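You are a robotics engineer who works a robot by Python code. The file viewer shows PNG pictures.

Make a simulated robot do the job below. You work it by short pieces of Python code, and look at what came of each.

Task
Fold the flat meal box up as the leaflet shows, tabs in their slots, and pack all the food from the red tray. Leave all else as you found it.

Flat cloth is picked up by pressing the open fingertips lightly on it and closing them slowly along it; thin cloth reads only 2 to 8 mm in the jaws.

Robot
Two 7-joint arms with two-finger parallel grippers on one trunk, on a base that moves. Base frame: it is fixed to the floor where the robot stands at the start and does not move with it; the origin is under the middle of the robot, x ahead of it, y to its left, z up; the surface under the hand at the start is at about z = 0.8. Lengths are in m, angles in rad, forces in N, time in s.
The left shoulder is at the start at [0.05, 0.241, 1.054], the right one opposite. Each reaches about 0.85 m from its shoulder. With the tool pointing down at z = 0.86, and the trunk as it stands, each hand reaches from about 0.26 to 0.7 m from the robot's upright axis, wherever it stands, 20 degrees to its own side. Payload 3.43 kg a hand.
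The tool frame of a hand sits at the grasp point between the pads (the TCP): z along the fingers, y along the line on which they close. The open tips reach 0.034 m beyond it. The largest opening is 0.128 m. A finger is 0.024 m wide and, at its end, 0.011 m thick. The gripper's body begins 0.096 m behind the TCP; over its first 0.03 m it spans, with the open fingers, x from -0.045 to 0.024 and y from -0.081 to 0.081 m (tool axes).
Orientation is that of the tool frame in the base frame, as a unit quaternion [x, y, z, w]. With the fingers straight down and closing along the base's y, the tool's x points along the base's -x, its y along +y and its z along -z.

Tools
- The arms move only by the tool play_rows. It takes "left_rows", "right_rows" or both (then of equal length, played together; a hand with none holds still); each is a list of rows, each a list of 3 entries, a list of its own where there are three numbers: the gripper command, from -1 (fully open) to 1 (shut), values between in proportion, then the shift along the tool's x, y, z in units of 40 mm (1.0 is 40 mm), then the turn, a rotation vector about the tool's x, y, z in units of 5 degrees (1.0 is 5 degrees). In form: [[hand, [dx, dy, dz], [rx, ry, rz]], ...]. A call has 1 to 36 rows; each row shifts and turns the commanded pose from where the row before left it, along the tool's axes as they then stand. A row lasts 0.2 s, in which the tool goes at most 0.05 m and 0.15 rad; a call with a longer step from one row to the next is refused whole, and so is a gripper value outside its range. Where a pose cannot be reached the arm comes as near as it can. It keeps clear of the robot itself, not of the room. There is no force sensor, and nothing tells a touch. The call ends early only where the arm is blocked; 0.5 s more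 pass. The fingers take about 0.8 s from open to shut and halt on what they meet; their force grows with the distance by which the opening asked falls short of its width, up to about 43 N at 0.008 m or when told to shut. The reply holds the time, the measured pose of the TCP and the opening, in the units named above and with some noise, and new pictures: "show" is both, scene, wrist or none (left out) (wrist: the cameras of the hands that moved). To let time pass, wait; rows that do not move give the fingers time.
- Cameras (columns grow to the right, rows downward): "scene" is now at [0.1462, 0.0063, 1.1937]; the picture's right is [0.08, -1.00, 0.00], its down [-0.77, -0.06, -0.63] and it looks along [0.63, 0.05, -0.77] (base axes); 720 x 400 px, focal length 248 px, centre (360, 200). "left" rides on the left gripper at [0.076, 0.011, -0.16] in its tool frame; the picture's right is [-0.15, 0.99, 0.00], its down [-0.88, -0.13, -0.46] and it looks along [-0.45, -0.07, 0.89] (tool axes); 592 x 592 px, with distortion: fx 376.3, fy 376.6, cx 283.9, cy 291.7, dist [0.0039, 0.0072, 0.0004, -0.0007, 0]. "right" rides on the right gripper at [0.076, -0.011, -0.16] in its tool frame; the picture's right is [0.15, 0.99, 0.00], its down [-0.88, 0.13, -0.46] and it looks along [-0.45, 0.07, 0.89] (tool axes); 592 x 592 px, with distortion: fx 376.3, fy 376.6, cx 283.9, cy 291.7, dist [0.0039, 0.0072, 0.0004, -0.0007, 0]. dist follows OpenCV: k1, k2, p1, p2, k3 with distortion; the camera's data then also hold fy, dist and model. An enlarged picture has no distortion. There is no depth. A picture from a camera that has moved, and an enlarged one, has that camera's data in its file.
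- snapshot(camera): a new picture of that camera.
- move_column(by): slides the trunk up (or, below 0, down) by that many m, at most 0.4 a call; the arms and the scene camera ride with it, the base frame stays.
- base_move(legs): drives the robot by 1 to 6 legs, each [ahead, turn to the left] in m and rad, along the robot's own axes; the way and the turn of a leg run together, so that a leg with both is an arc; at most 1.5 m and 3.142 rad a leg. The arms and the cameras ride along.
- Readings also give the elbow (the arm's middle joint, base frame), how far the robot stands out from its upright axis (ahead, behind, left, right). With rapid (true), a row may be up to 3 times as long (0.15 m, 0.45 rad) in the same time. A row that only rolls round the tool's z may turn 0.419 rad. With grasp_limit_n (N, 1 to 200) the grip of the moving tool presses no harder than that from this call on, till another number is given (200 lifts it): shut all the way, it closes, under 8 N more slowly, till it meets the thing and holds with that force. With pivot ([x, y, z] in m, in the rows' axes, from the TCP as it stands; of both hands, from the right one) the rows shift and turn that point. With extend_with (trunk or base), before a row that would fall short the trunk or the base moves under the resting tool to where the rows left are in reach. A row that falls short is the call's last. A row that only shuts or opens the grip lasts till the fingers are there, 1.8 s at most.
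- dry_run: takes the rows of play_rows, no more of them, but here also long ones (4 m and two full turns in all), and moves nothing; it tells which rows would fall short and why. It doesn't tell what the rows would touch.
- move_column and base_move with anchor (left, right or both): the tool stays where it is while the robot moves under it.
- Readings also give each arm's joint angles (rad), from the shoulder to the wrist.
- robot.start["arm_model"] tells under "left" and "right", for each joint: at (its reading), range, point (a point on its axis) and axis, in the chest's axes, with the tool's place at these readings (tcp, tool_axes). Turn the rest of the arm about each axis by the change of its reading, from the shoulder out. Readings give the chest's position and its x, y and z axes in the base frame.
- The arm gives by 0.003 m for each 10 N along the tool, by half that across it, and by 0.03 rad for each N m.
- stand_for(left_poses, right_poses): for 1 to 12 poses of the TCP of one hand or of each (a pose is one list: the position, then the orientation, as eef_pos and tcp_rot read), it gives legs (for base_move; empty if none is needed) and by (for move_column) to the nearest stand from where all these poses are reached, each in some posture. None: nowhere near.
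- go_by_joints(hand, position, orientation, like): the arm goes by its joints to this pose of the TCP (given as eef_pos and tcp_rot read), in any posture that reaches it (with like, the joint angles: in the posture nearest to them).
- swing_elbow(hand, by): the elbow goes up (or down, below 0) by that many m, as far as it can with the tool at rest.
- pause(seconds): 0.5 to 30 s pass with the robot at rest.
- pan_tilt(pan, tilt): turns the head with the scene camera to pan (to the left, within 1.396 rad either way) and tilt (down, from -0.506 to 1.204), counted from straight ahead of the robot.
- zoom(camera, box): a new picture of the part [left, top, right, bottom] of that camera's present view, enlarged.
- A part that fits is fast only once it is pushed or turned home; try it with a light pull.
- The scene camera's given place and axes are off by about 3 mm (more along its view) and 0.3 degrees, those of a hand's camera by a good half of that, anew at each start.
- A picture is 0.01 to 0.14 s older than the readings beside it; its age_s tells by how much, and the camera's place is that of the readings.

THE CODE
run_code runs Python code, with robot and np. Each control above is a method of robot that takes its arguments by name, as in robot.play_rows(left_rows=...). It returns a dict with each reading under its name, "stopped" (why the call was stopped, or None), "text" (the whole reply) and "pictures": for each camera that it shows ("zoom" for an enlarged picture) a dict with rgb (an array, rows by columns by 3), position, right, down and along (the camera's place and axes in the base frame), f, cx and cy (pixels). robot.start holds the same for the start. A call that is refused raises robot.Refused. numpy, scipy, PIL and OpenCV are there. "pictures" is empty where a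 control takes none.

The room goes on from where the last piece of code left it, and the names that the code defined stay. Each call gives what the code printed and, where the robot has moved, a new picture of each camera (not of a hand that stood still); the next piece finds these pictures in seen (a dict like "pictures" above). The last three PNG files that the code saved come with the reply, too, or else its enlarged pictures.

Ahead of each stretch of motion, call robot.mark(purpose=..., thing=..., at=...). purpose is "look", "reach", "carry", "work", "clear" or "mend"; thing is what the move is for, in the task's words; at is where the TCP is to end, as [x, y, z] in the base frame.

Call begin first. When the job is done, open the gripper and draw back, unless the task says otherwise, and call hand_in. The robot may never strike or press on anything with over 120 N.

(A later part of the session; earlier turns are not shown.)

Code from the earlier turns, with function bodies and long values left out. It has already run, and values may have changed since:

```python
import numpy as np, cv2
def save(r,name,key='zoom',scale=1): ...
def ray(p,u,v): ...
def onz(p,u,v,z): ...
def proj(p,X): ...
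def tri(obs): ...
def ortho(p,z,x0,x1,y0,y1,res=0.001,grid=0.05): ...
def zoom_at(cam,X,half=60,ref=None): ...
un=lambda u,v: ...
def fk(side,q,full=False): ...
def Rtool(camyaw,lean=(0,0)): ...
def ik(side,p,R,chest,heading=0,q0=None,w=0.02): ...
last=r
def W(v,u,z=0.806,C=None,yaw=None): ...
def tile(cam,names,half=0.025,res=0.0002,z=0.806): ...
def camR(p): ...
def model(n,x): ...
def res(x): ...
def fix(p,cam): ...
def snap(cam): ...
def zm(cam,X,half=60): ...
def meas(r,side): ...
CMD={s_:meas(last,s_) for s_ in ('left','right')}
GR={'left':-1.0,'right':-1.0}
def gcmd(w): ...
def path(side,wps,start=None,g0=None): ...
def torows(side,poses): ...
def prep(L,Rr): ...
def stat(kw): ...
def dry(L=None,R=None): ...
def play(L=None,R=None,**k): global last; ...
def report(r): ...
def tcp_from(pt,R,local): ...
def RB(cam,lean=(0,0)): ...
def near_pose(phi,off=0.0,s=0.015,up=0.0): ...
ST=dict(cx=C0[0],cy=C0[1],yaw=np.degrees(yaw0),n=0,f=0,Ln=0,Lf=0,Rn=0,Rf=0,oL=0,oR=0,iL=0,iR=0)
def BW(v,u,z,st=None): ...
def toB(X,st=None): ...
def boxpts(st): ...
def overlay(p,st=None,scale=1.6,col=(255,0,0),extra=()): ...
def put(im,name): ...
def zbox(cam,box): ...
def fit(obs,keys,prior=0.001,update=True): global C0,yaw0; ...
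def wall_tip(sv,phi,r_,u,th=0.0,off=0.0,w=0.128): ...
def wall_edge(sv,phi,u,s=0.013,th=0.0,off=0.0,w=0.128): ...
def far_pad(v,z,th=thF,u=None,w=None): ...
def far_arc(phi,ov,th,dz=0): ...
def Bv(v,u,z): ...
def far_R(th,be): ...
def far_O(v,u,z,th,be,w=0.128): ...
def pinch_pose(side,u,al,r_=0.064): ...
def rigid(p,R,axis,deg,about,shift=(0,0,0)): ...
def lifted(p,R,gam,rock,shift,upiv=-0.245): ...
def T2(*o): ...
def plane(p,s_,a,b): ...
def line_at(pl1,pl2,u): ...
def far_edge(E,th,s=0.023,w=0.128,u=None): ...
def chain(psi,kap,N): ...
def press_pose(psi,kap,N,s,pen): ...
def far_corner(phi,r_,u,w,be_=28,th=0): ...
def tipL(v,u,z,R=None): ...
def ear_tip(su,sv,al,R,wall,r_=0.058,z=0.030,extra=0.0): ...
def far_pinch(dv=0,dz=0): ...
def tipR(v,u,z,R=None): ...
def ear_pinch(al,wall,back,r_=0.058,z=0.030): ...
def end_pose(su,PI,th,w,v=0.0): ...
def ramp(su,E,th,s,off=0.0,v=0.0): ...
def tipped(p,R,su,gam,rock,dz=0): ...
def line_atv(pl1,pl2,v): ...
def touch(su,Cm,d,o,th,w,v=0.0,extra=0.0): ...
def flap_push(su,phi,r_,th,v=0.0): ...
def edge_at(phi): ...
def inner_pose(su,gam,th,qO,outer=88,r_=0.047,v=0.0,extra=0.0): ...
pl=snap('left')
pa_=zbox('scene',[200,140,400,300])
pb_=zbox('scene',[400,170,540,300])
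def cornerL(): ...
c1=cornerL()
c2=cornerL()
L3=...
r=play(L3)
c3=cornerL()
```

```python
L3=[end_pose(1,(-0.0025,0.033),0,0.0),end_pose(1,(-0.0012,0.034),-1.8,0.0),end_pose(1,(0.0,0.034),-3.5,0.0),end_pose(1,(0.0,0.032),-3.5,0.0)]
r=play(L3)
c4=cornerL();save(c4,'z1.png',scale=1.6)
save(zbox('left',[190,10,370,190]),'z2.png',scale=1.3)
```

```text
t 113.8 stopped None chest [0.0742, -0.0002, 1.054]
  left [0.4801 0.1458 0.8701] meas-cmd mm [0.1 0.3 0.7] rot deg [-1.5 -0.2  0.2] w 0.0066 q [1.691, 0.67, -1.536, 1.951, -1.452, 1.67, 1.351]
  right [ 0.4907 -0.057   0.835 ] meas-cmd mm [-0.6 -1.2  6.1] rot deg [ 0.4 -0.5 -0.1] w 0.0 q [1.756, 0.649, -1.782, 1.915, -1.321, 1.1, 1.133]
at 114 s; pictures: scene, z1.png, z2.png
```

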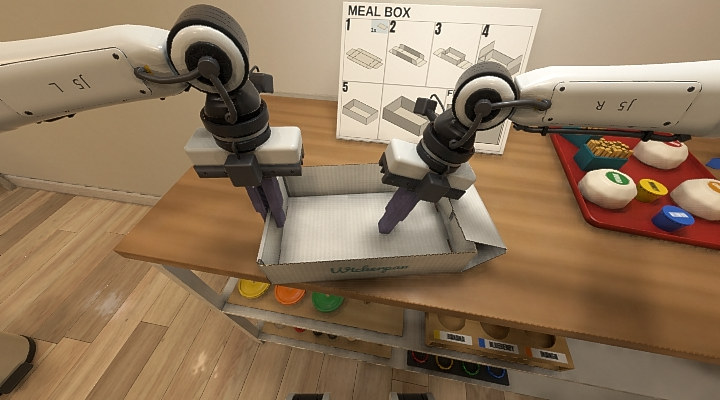

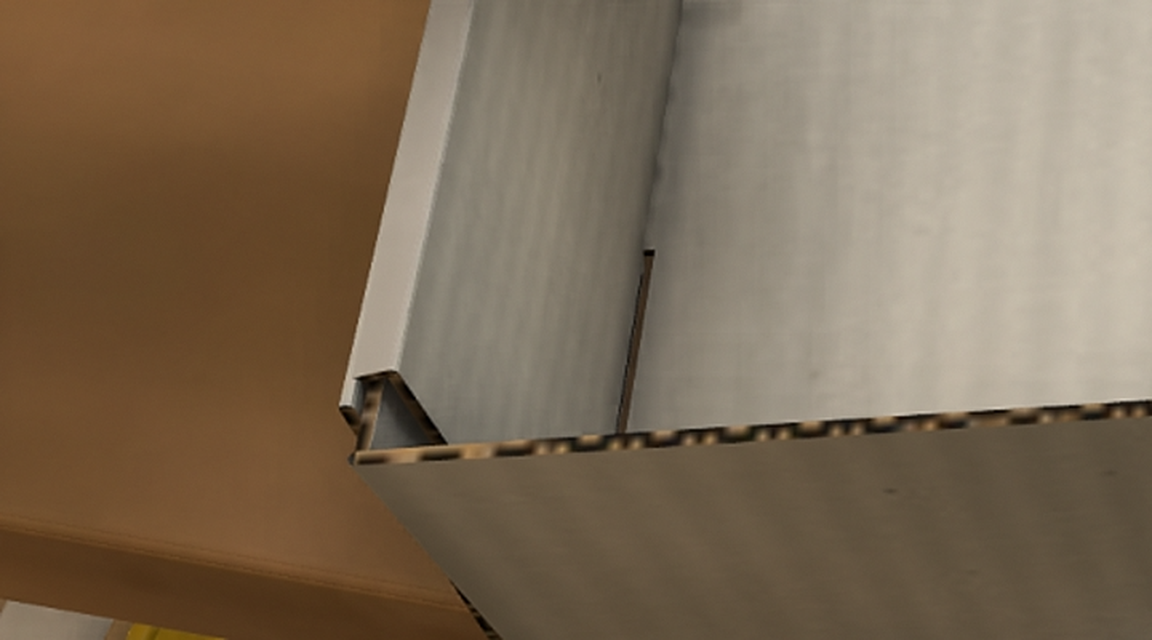

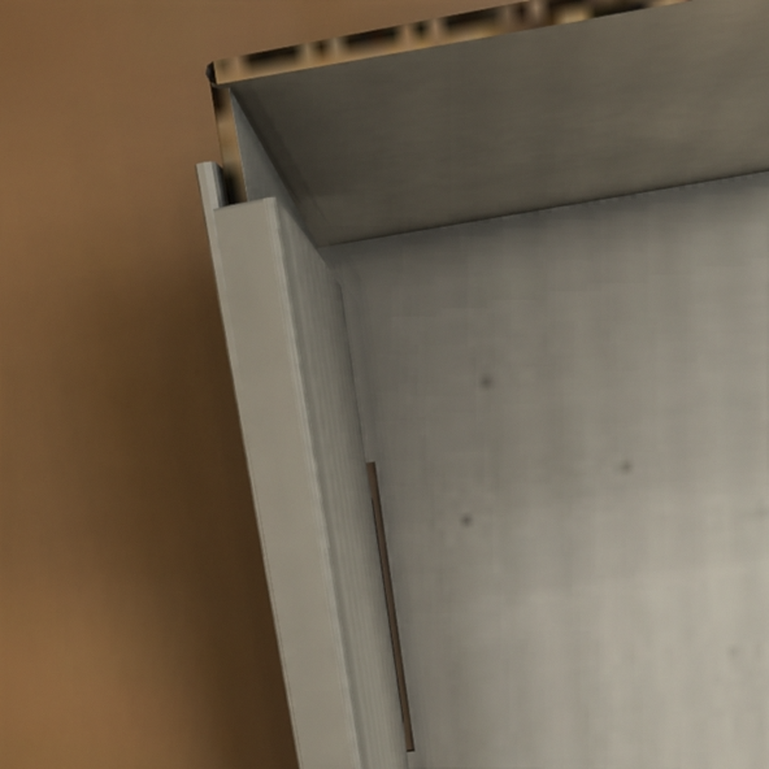

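```python
def ctr(su,q,z,th,w,v=0.0):
    t=np.radians(th);n=np.array([-np.cos(t),np.sin(t)]);return end_pose(su,np.array([q,z])+w/2*n,th,w,v)
L3=[ctr(1,-0.0005,0.029,-3.5,0.0),ctr(1,-0.0005,0.030,-3.5,0.022),ctr(1,-0.002,0.055,-4,0.022),ctr(1,-0.003,0.082,-5,0.022),ctr(1,-0.003,0.088,-6,0.022),ctr(1,-0.003,0.088,-6,0.0)]
robot.mark(purpose='work',thing='top of the left end wall, tabs into their slots',at=[float(a) for a in ctr(1,-0.003,0.066,-6,0)[0]])
r=play(L3)
c5=cornerL();save(c5,'z1.png',scale=1.6)
save(zbox('left',[170,20,390,240]),'z2.png',scale=1.3)
```

```text
t 115.9 stopped None chest [0.0741, 0.0009, 1.0579]
  left [0.479  0.1417 0.9229] meas-cmd mm [-1.3  0.6 -2.4] rot deg [-0.3 -0.1  0.1] w 0.0 q [1.805, 0.599, -1.517, 1.888, -1.349, 1.784, 1.37]
  right [ 0.4907 -0.057   0.835 ] meas-cmd mm [-0.6 -1.2  6.1] rot deg [ 0.4 -0.5 -0.1] w 0.0 q [1.749, 0.649, -1.787, 1.915, -1.328, 1.093, 1.134]
at 116 s; pictures: scene, left, z1.png, z2.png
```

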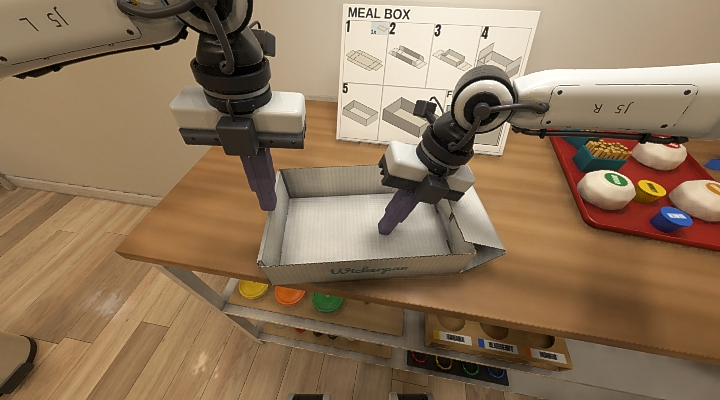

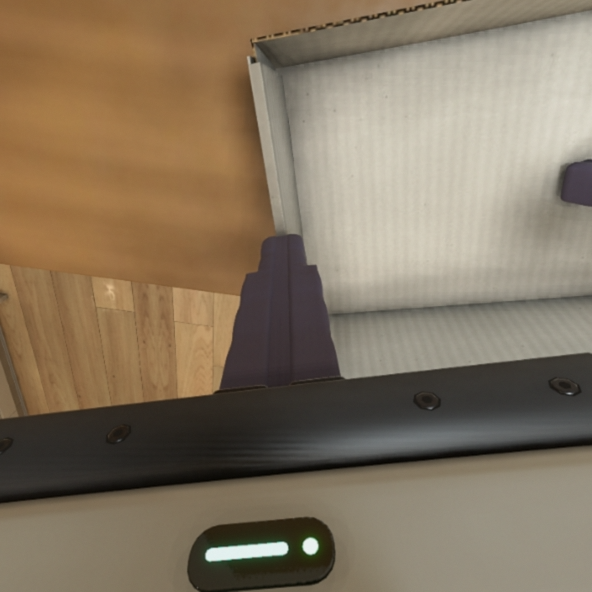

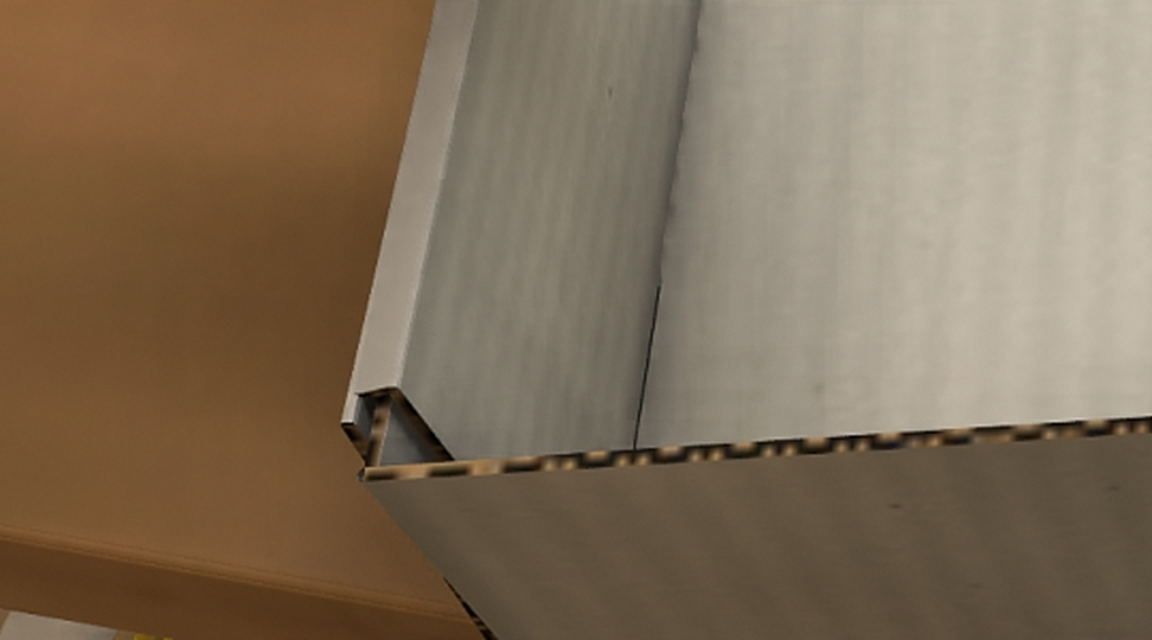

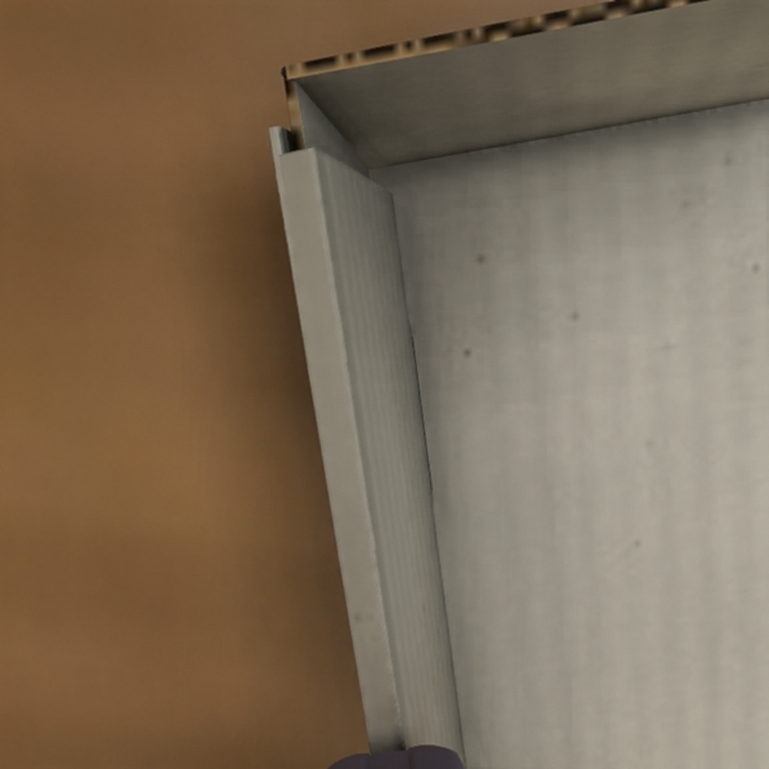

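```python
L3=[ctr(1,-0.003,z,-6,0.0) for z in (0.079,0.073,0.069,0.066,0.066)]
r=play(L3)
c6=cornerL();put(np.vstack([c5['rgb'],c6['rgb']]),'z1.png')
save(zbox('left',[170,20,390,240]),'z2.png',scale=1.3)
```

```text
t 117.0 stopped None chest [0.0735, -0.0002, 1.0567]
  left [0.4785 0.1404 0.9137] meas-cmd mm [-1.8 -0.7 10.4] rot deg [-0.1 -0.2  0.1] w 0.0 q [1.782, 0.599, -1.529, 1.894, -1.374, 1.768, 1.37]
  right [ 0.4906 -0.057   0.8351] meas-cmd mm [-0.7 -1.2  6.2] rot deg [ 0.5 -0.7 -0.1] w 0.0 q [1.749, 0.649, -1.787, 1.915, -1.332, 1.089, 1.134]
at 117 s; pictures: scene, left, z1.png, z2.png
```

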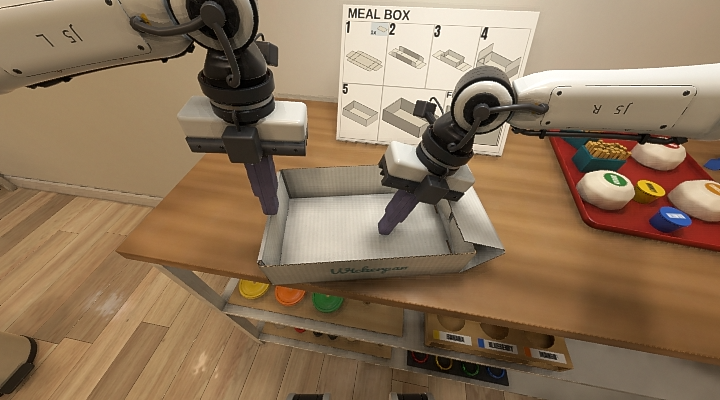

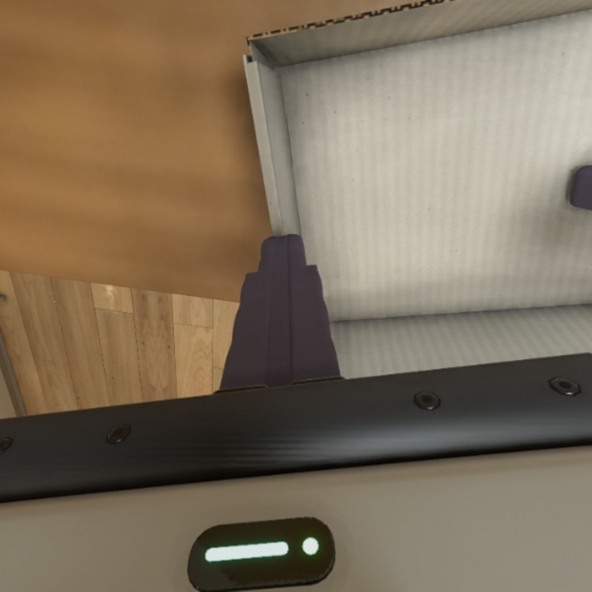

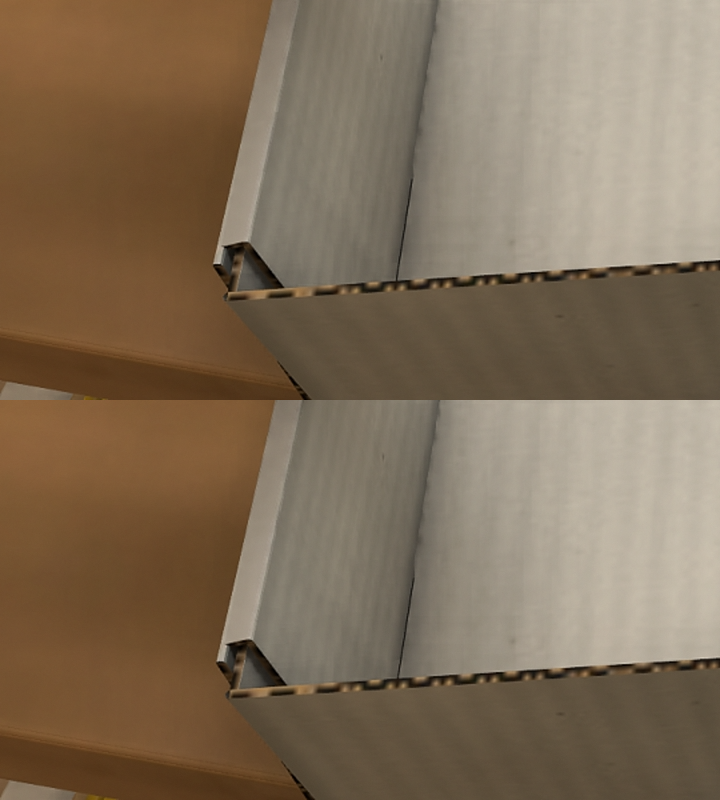

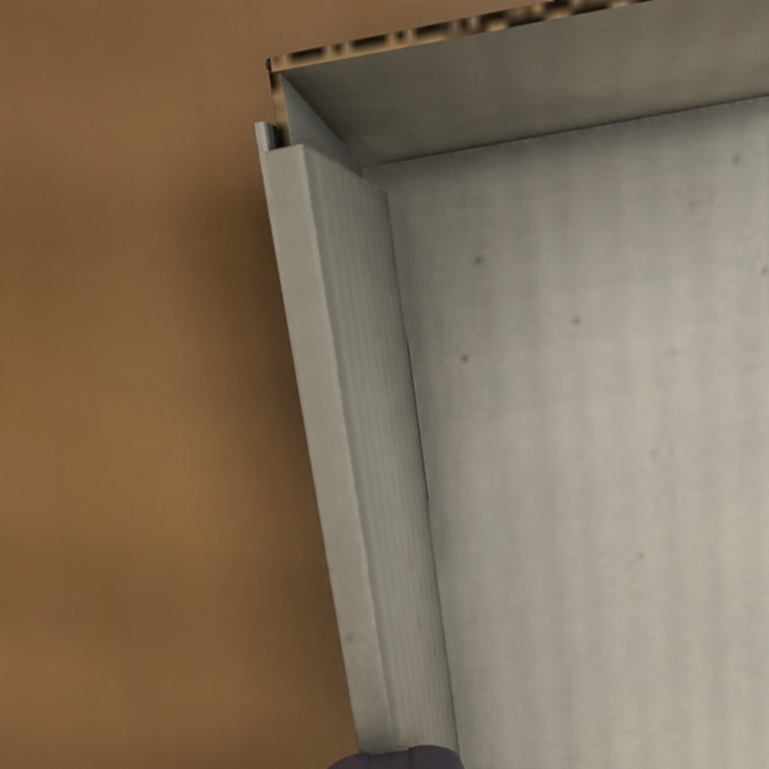

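```python
def foot(su,u,z=0.013,th=52,v=0.0):
    R=RB(0,(th,90*su));return tcp_from(BW(v,su*u,z),R,[0,0,0.034]),R,1
p,Q=CMD['right']
R_=path('right',[(1,p+[0,0,0.012],Q,1),(4,)+foot(1,0.06,0.022,38),(7,)+foot(1,0.130,0.014),(9,)+foot(1,0.141)])
R_+=[foot(1,0.144),foot(1,0.147)]
L=path('left',[(4,)+ctr(1,-0.003,0.072,0,0.0)])
dry(L,R_)
robot.mark(purpose='work',thing='left inner wall: press it out against the ears',at=[float(a) for a in R_[-1][0]])
r=play(L,R_)
c7=cornerL();put(np.vstack([c6['rgb'],c7['rgb']]),'z1.png')
save(zbox('left',[170,20,390,240]),'z2.png',scale=1.3)
```

```text
left_rows 11 max step 0.002 m 0.026 rad
right_rows 11 max step 0.037 m 0.105 rad
every row is in reach
t 119.5 stopped None chest [0.0745, 0.0005, 1.0566]
  left [0.4788 0.1447 0.9135] meas-cmd mm [-1.2  0.1  4. ] rot deg [0.2 0.  0.1] w 0.0 q [1.759, 0.682, -1.491, 1.934, -1.361, 1.707, 1.333]
  right [0.4803 0.1092 0.8386] meas-cmd mm [-1.8 -2.7  1.2] rot deg [-0.3  0.1 -0.1] w 0.0 q [1.457, 0.463, -1.665, 1.801, -1.311, 0.606, 1.066]
at 120 s; pictures: scene, right, left, z1.png, z2.png
```

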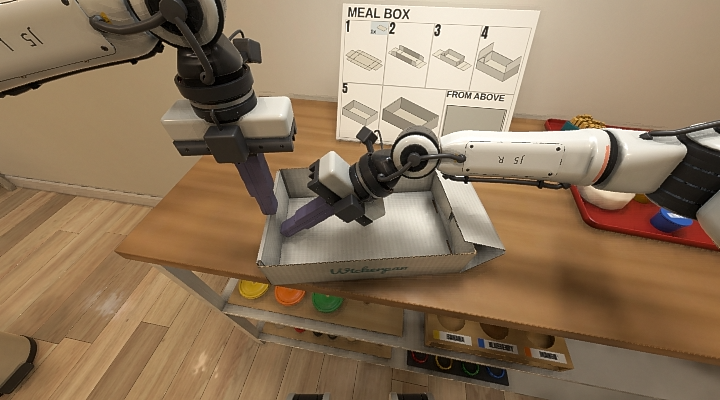

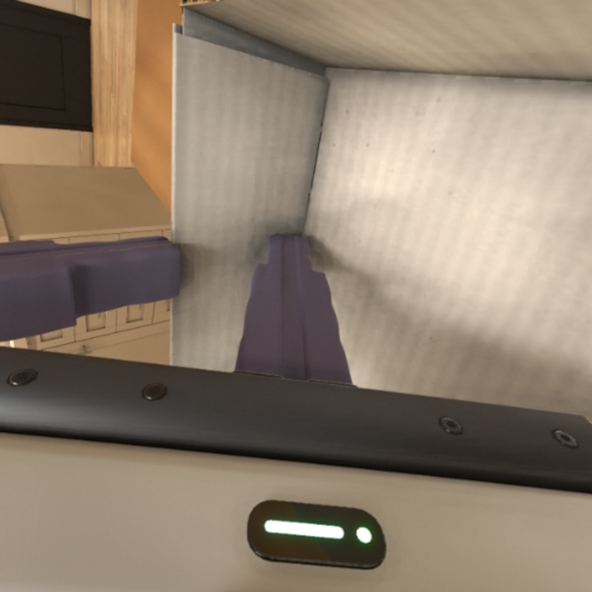

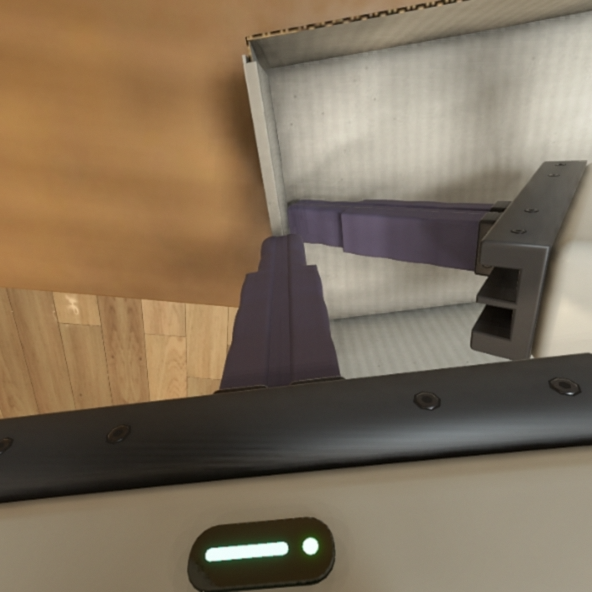

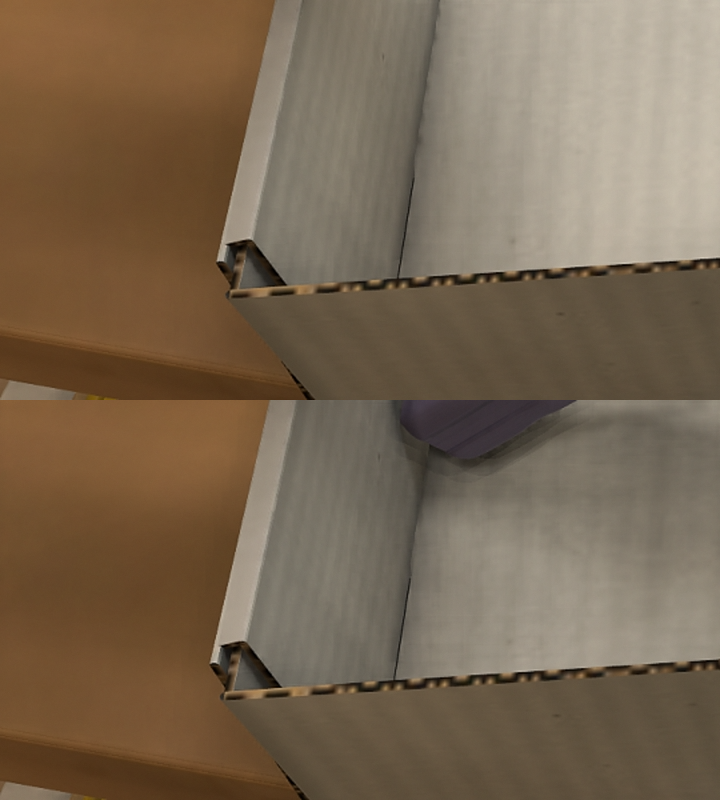

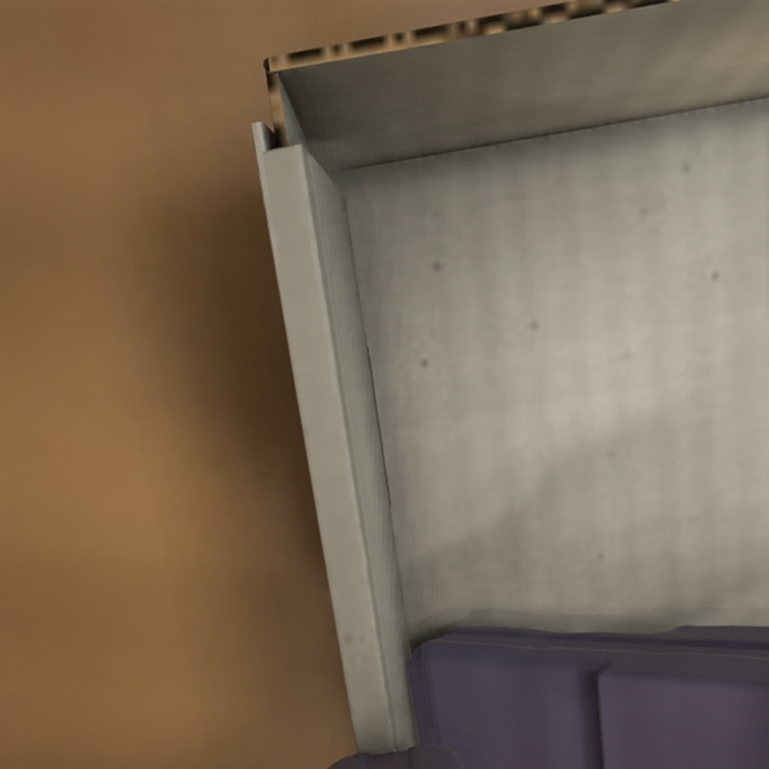

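```python
import inspect
print(ST, CMD, GR)
ps=snap('scene'); pl=snap('left'); pr=snap('right')
save(ps,'s.png',scale=2); save(pl,'l.png',scale=1.5); save(pr,'r.png',scale=1.5)
```

```text
{'cx': 0.4896286908393305, 'cy': -0.008083685636484829, 'yaw': 3.596880001141048, 'n': 86.62243619067634, 'f': 88.44546828644958, 'Ln': 89, 'Lf': 89, 'Rn': 87.26246358174849, 'Rf': 89.45531931007574, 'oL': 90, 'oR': 48.73687796268256, 'iL': 180, 'iR': 111.00346352794308} {'left': (array([0.48  , 0.1446, 0.9095]), array([[ 0.998 ,  0.0627,  0.    ],
       [ 0.0627, -0.998 , -0.    ],
       [ 0.    ,  0.    , -1.    ]])), 'right': (array([0.4821, 0.1119, 0.8374]), array([[ 0.998 ,  0.0386, -0.0494],
       [ 0.0627, -0.6144,  0.7865],
       [ 0.    , -0.788 , -0.6157]]))} {'left': 1.0, 'right': 1}
at 120 s; pictures: s.png, l.png, r.png
```

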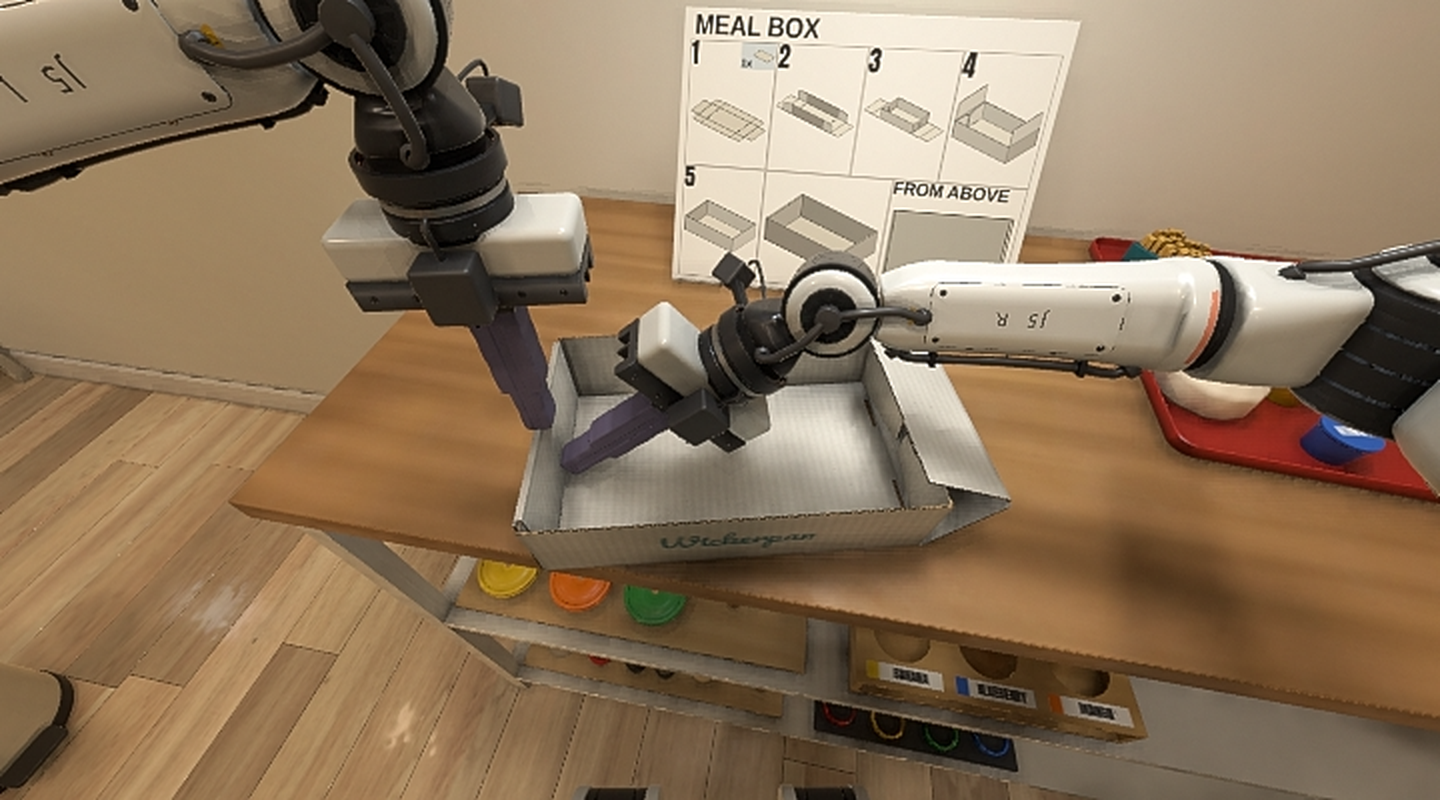

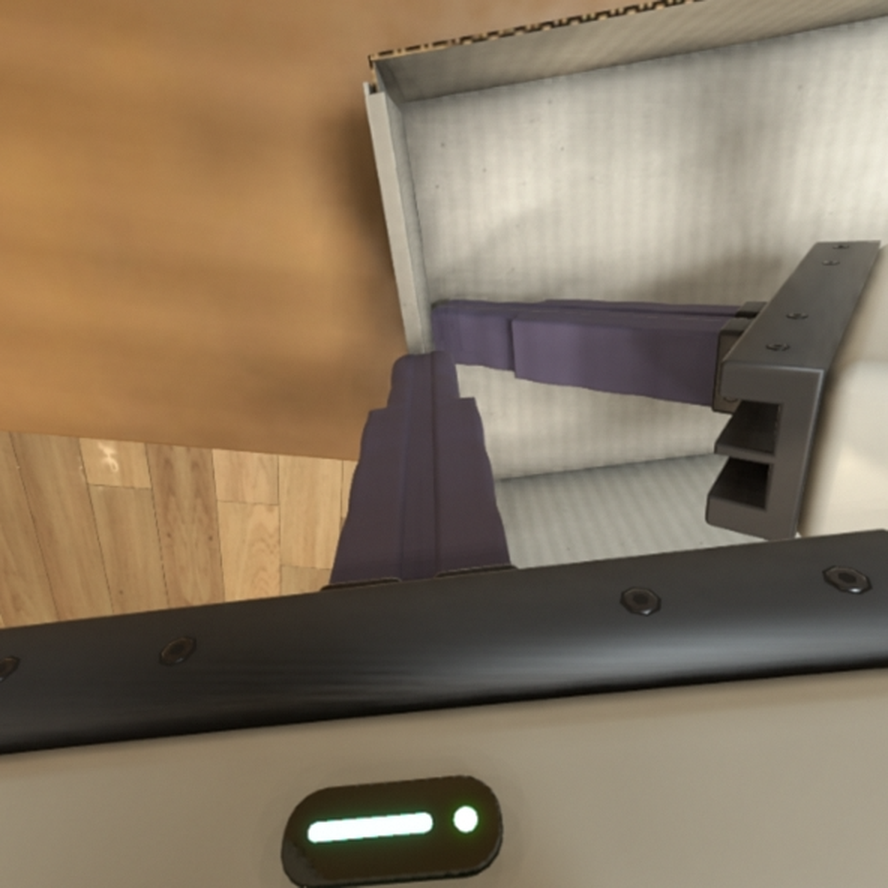

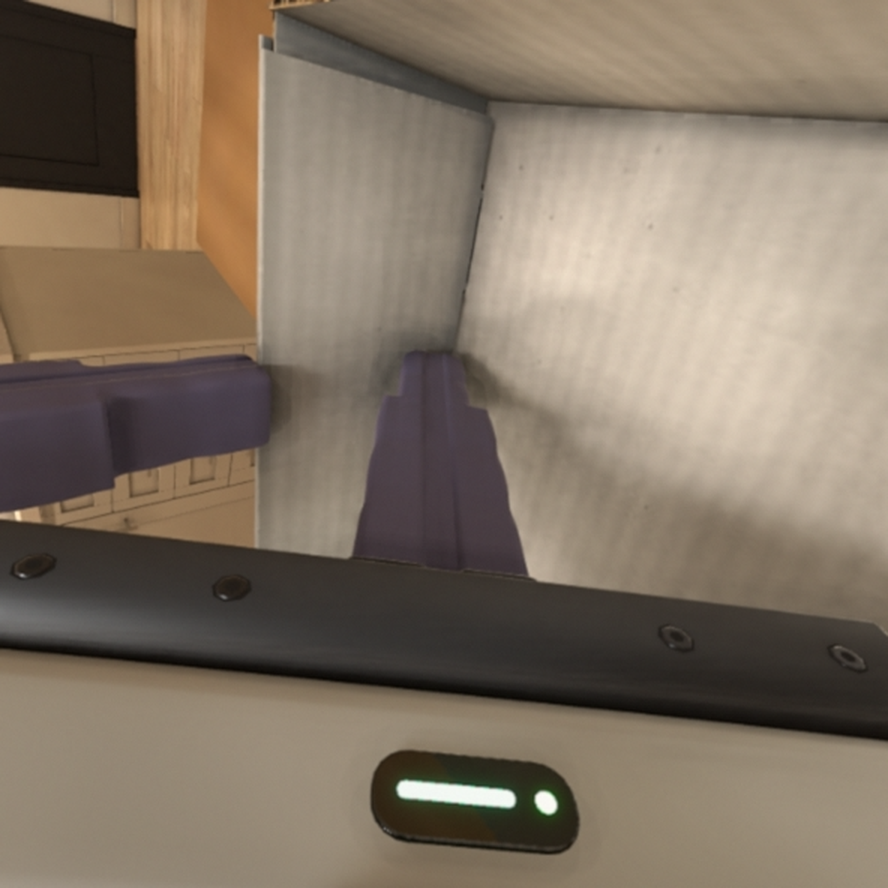

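```python
z1=zbox('right',[265,100,365,220]); save(z1,'z1.png')
z2=zbox('scene',[330,0,545,150]); save(z2,'z2.png')
z3=zbox('scene',[425,190,505,275]); save(z3,'z3.png')
print(last['text'][:1500])
```

```text
t: 119.5
left_eef_pos: [0.4788, 0.1447, 0.9135]
left_tcp_rot: [0.999, 0.032, 0.0, -0.002]
left_width: 0.0
left_joint angles: [1.759, 0.682, -1.491, 1.934, -1.361, 1.707, 1.333]
left_elbow: [0.3734, 0.4234, 1.1071]
right_eef_pos: [0.4803, 0.1092, 0.8386]
right_tcp_rot: [0.899, 0.027, -0.014, -0.436]
right_width: 0.0
right_joint angles: [1.457, 0.463, -1.665, 1.801, -1.311, 0.606, 1.066]
right_elbow: [0.4072, -0.3627, 1.0226]
left joints allow a turn about the tool's z of: [4.363, -1.745]
right joints allow a turn about the tool's z of: [3.665, -4.014]
trunk travel left (down, up): [-0.228, 0.173]
robot x, y, heading: [0.0783, 0.0, -0.005]
stands out: [0.515, 0.28, 0.481, 0.419]
chest position: [0.0745, 0.0005, 1.0566]
chest axes: [[1.0, -0.0002, 0.001], [0.0002, 1.0, 0.0006], [-0.001, -0.0006, 1.0]]
head pan, tilt: [0.002, 0.85]
at 120 s; pictures: z1.png, z2.png, z3.png
```

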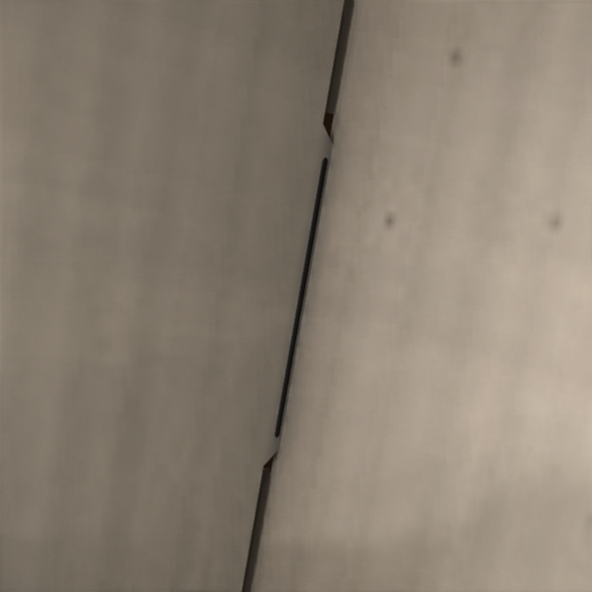

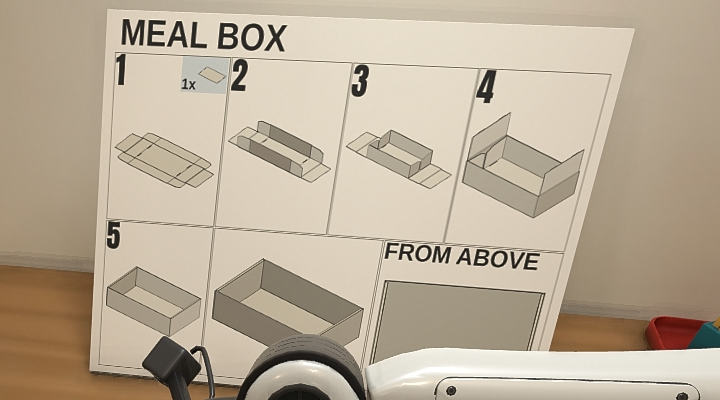

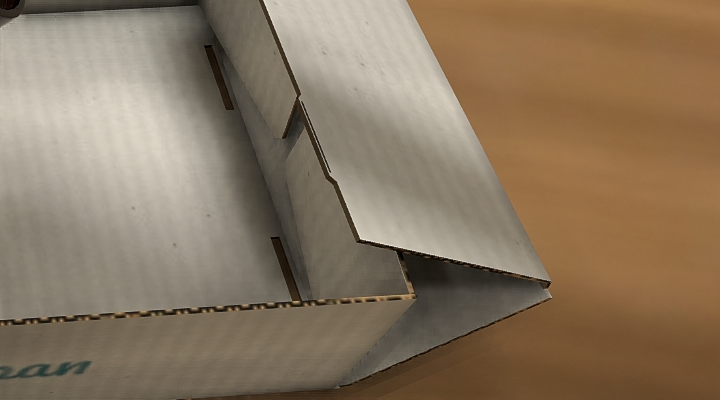

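```python
z1=zbox('scene',[448,205,474,235]); save(z1,'z1.png',scale=2)
z2=zbox('right',[300,112,335,147]); save(z2,'z2.png',scale=1.5)
z3=zbox('right',[290,165,325,200]); save(z3,'z3.png',scale=1.5)
print(z1['f'],z1['rgb'].shape,z2['f'])
```

```text
3302.1 (400, 720, 3) 5777.6
at 120 s; pictures: z1.png, z2.png, z3.png
```

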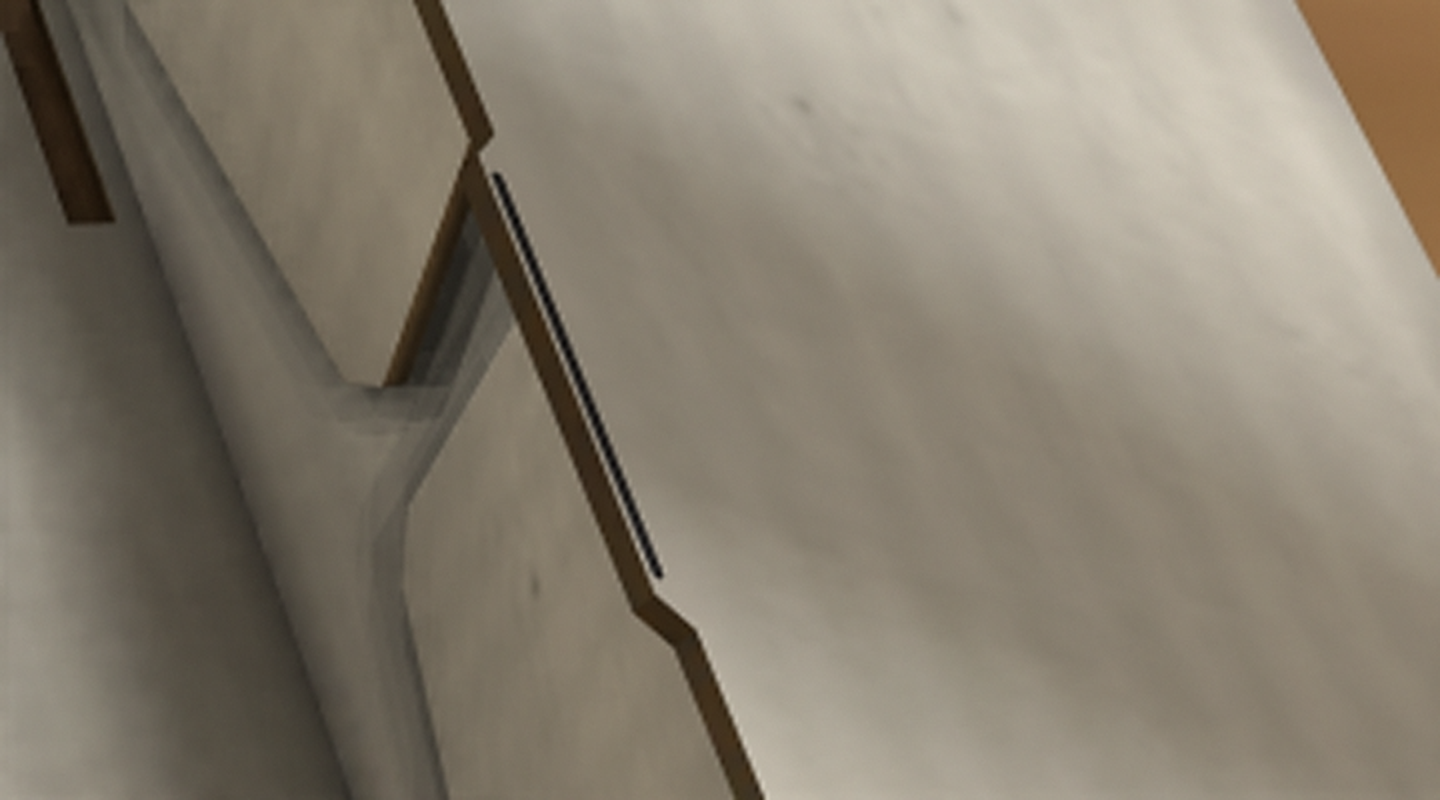

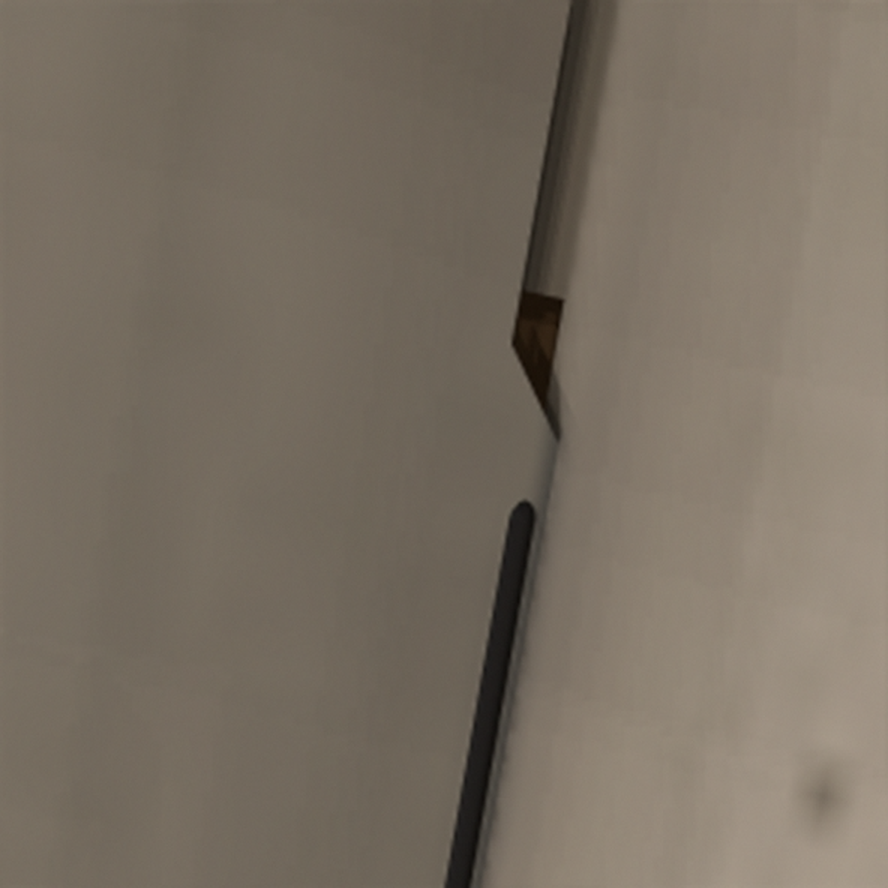

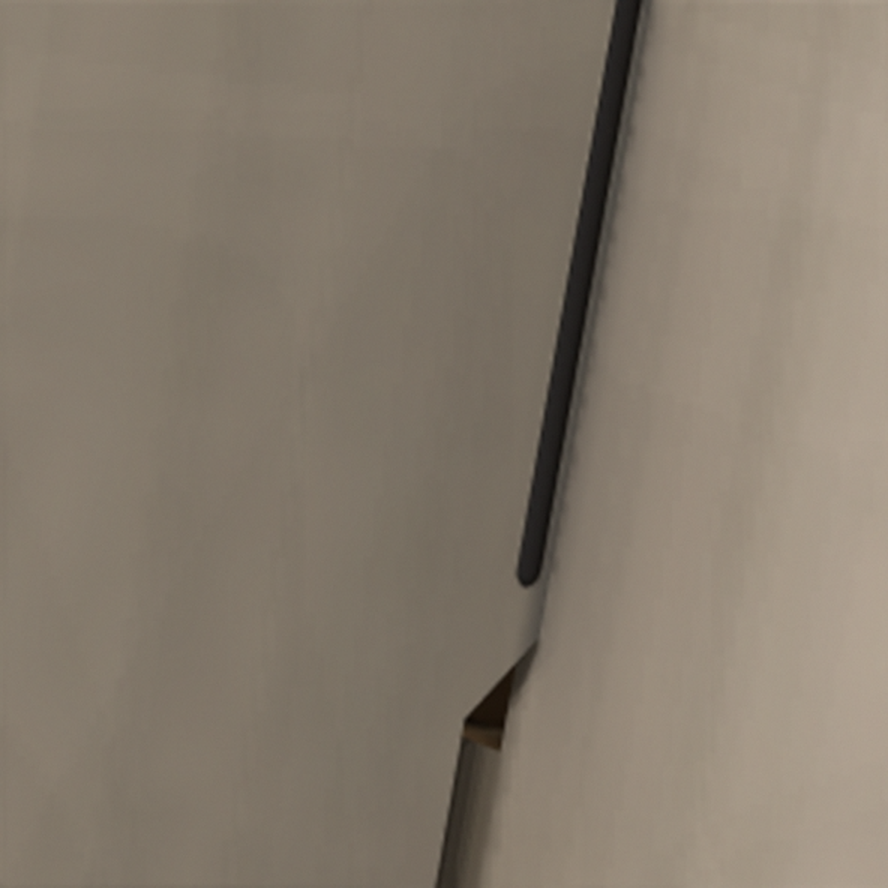

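```python
z1=zbox('scene',[250,248,290,275]); save(z1,'z1.png',scale=2)
z2=zbox('right',[155,0,215,60]); save(z2,'z2.png',scale=1.5)
z3=zbox('left',[228,25,288,85]); save(z3,'z3.png',scale=1.5)
print(toB(z2['position']),toB(z3['position']),toB(z1['position']))
```

```text
[ 0.076  -0.0032  0.1437] [0.0739 0.1411 0.2699] [-0.265   0.0241  0.3912]
at 120 s; pictures: z1.png, z2.png, z3.png
```

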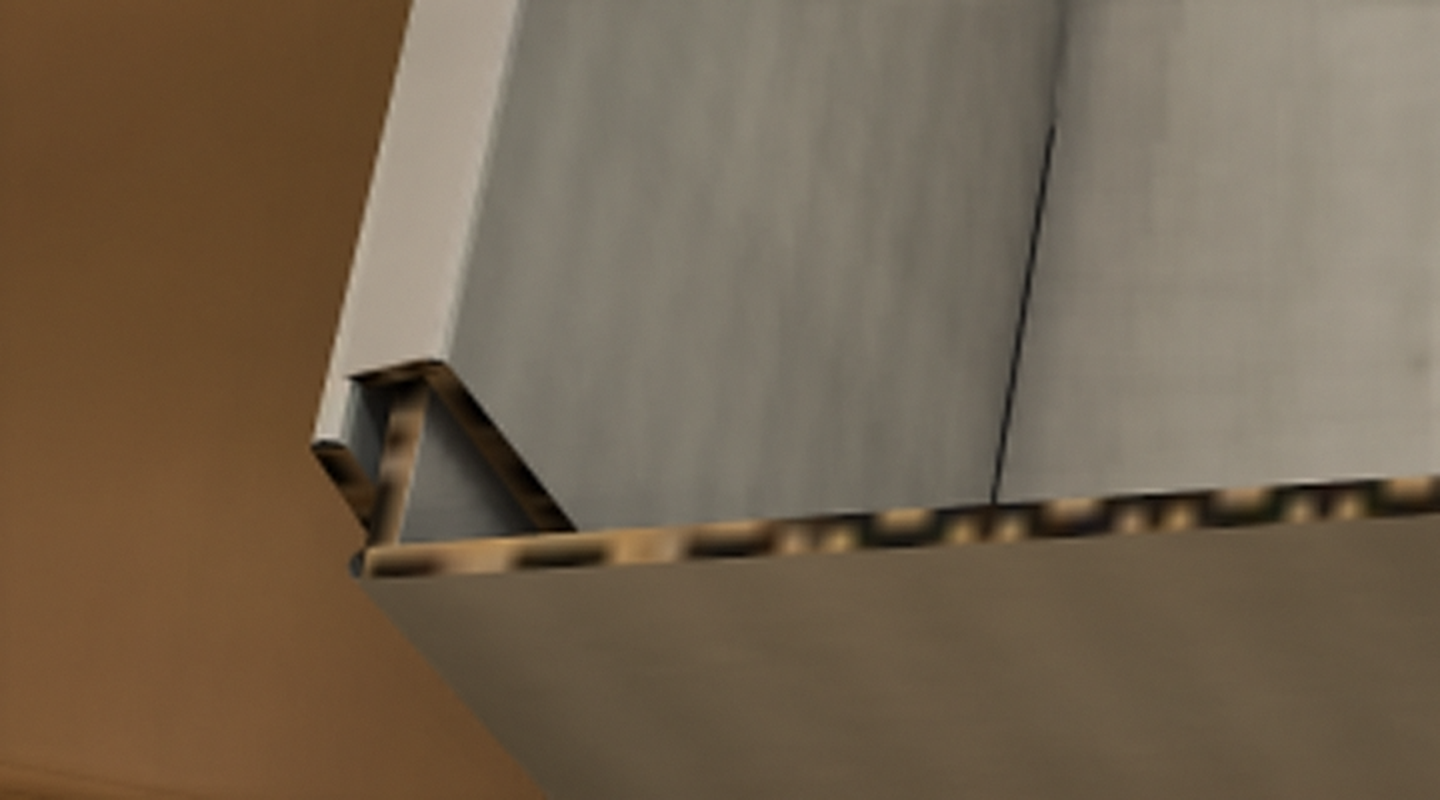

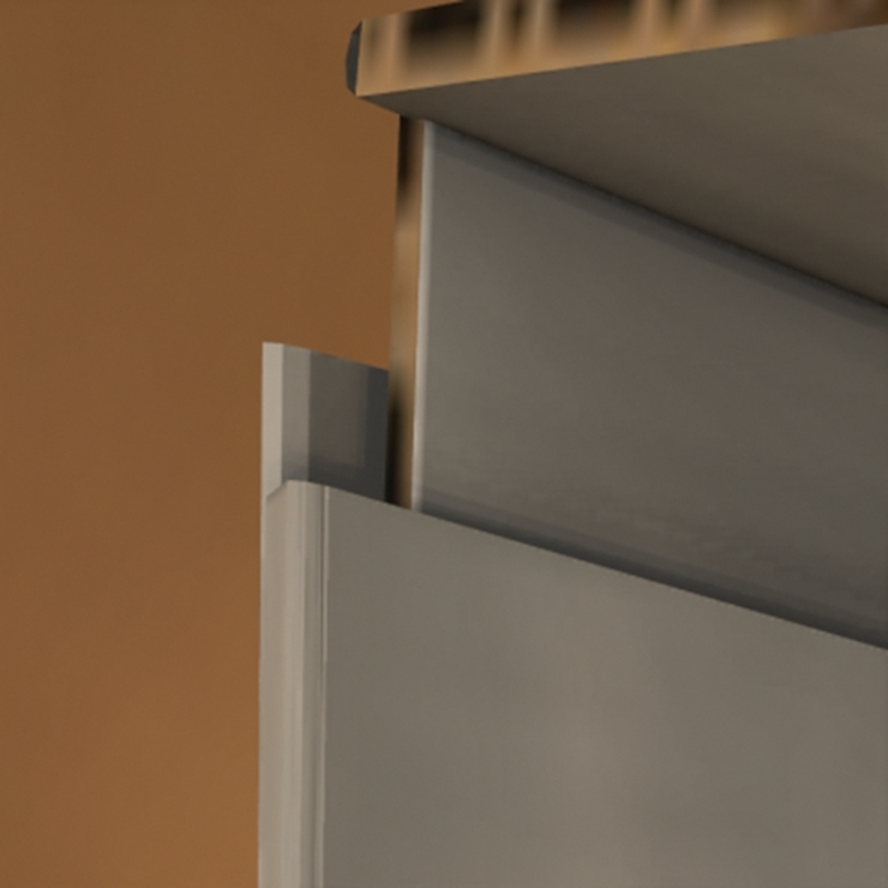

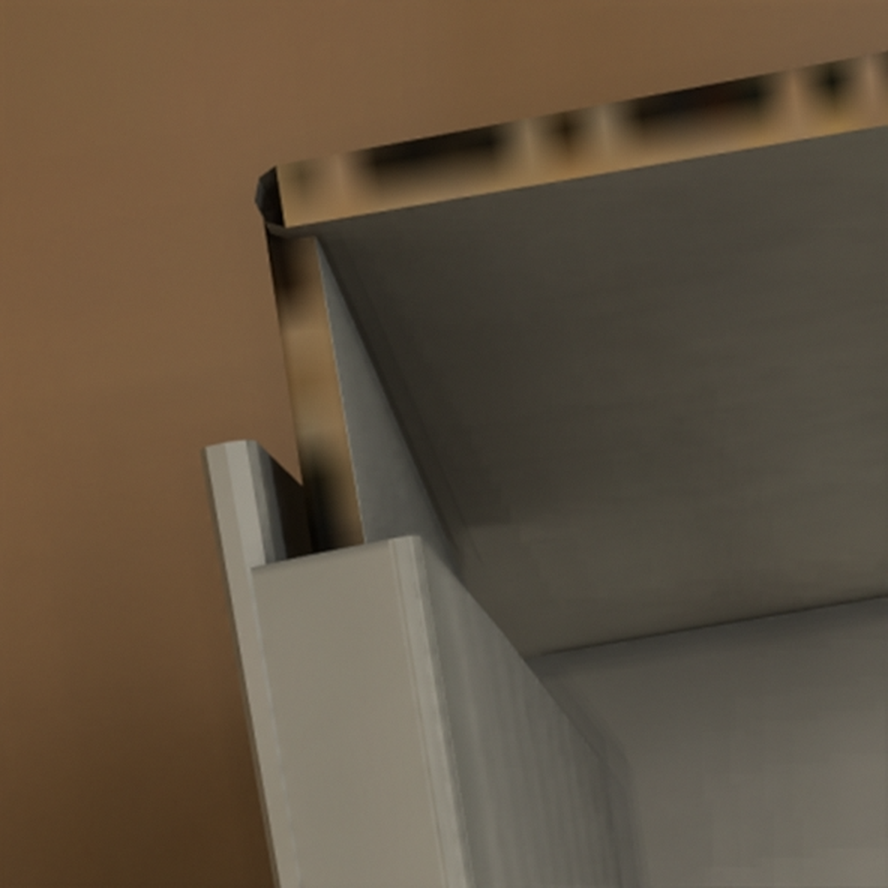

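```python
a=ctr(1,-0.0035,0.0715,22,0)
b=foot(1,0.1485)
L=path('left',[(4,a[0],a[1],1),(6,a[0],a[1],1)])
R=path('right',[(3,CMD['right'][0],CMD['right'][1],1),(6,b[0],b[1],1)])
print(dry(L,R))
robot.mark(purpose='work',thing='meal box left inner wall',at=list(map(float,b[0])))
r=play(L,R)
z1=zbox('right',[275,105,345,205]); save(z1,'z1.png',scale=1.5)
z2=zbox('scene',[250,240,300,275]); save(z2,'z2.png',scale=1.5)
```

```text
left_rows 6 max step 0.004 m 0.096 rad
right_rows 6 max step 0.001 m 0.000 rad
every row is in reach
None
t 120.9 stopped None chest [0.0743, 0.0005, 1.0566]
  left [0.4794 0.1574 0.9123] meas-cmd mm [0.1 0.6 5.8] rot deg [-0.1 -0.5 -0. ] w 0.0 q [1.604, 0.995, -1.363, 2.03, -1.281, 1.424, 1.117]
  right [0.4817 0.1083 0.8394] meas-cmd mm [-0.3 -5.1  2. ] rot deg [-0.3  0.1 -0.1] w 0.0 q [1.457, 0.459, -1.665, 1.796, -1.309, 0.607, 1.065]
at 121 s; pictures: scene, left, z1.png, z2.png
```

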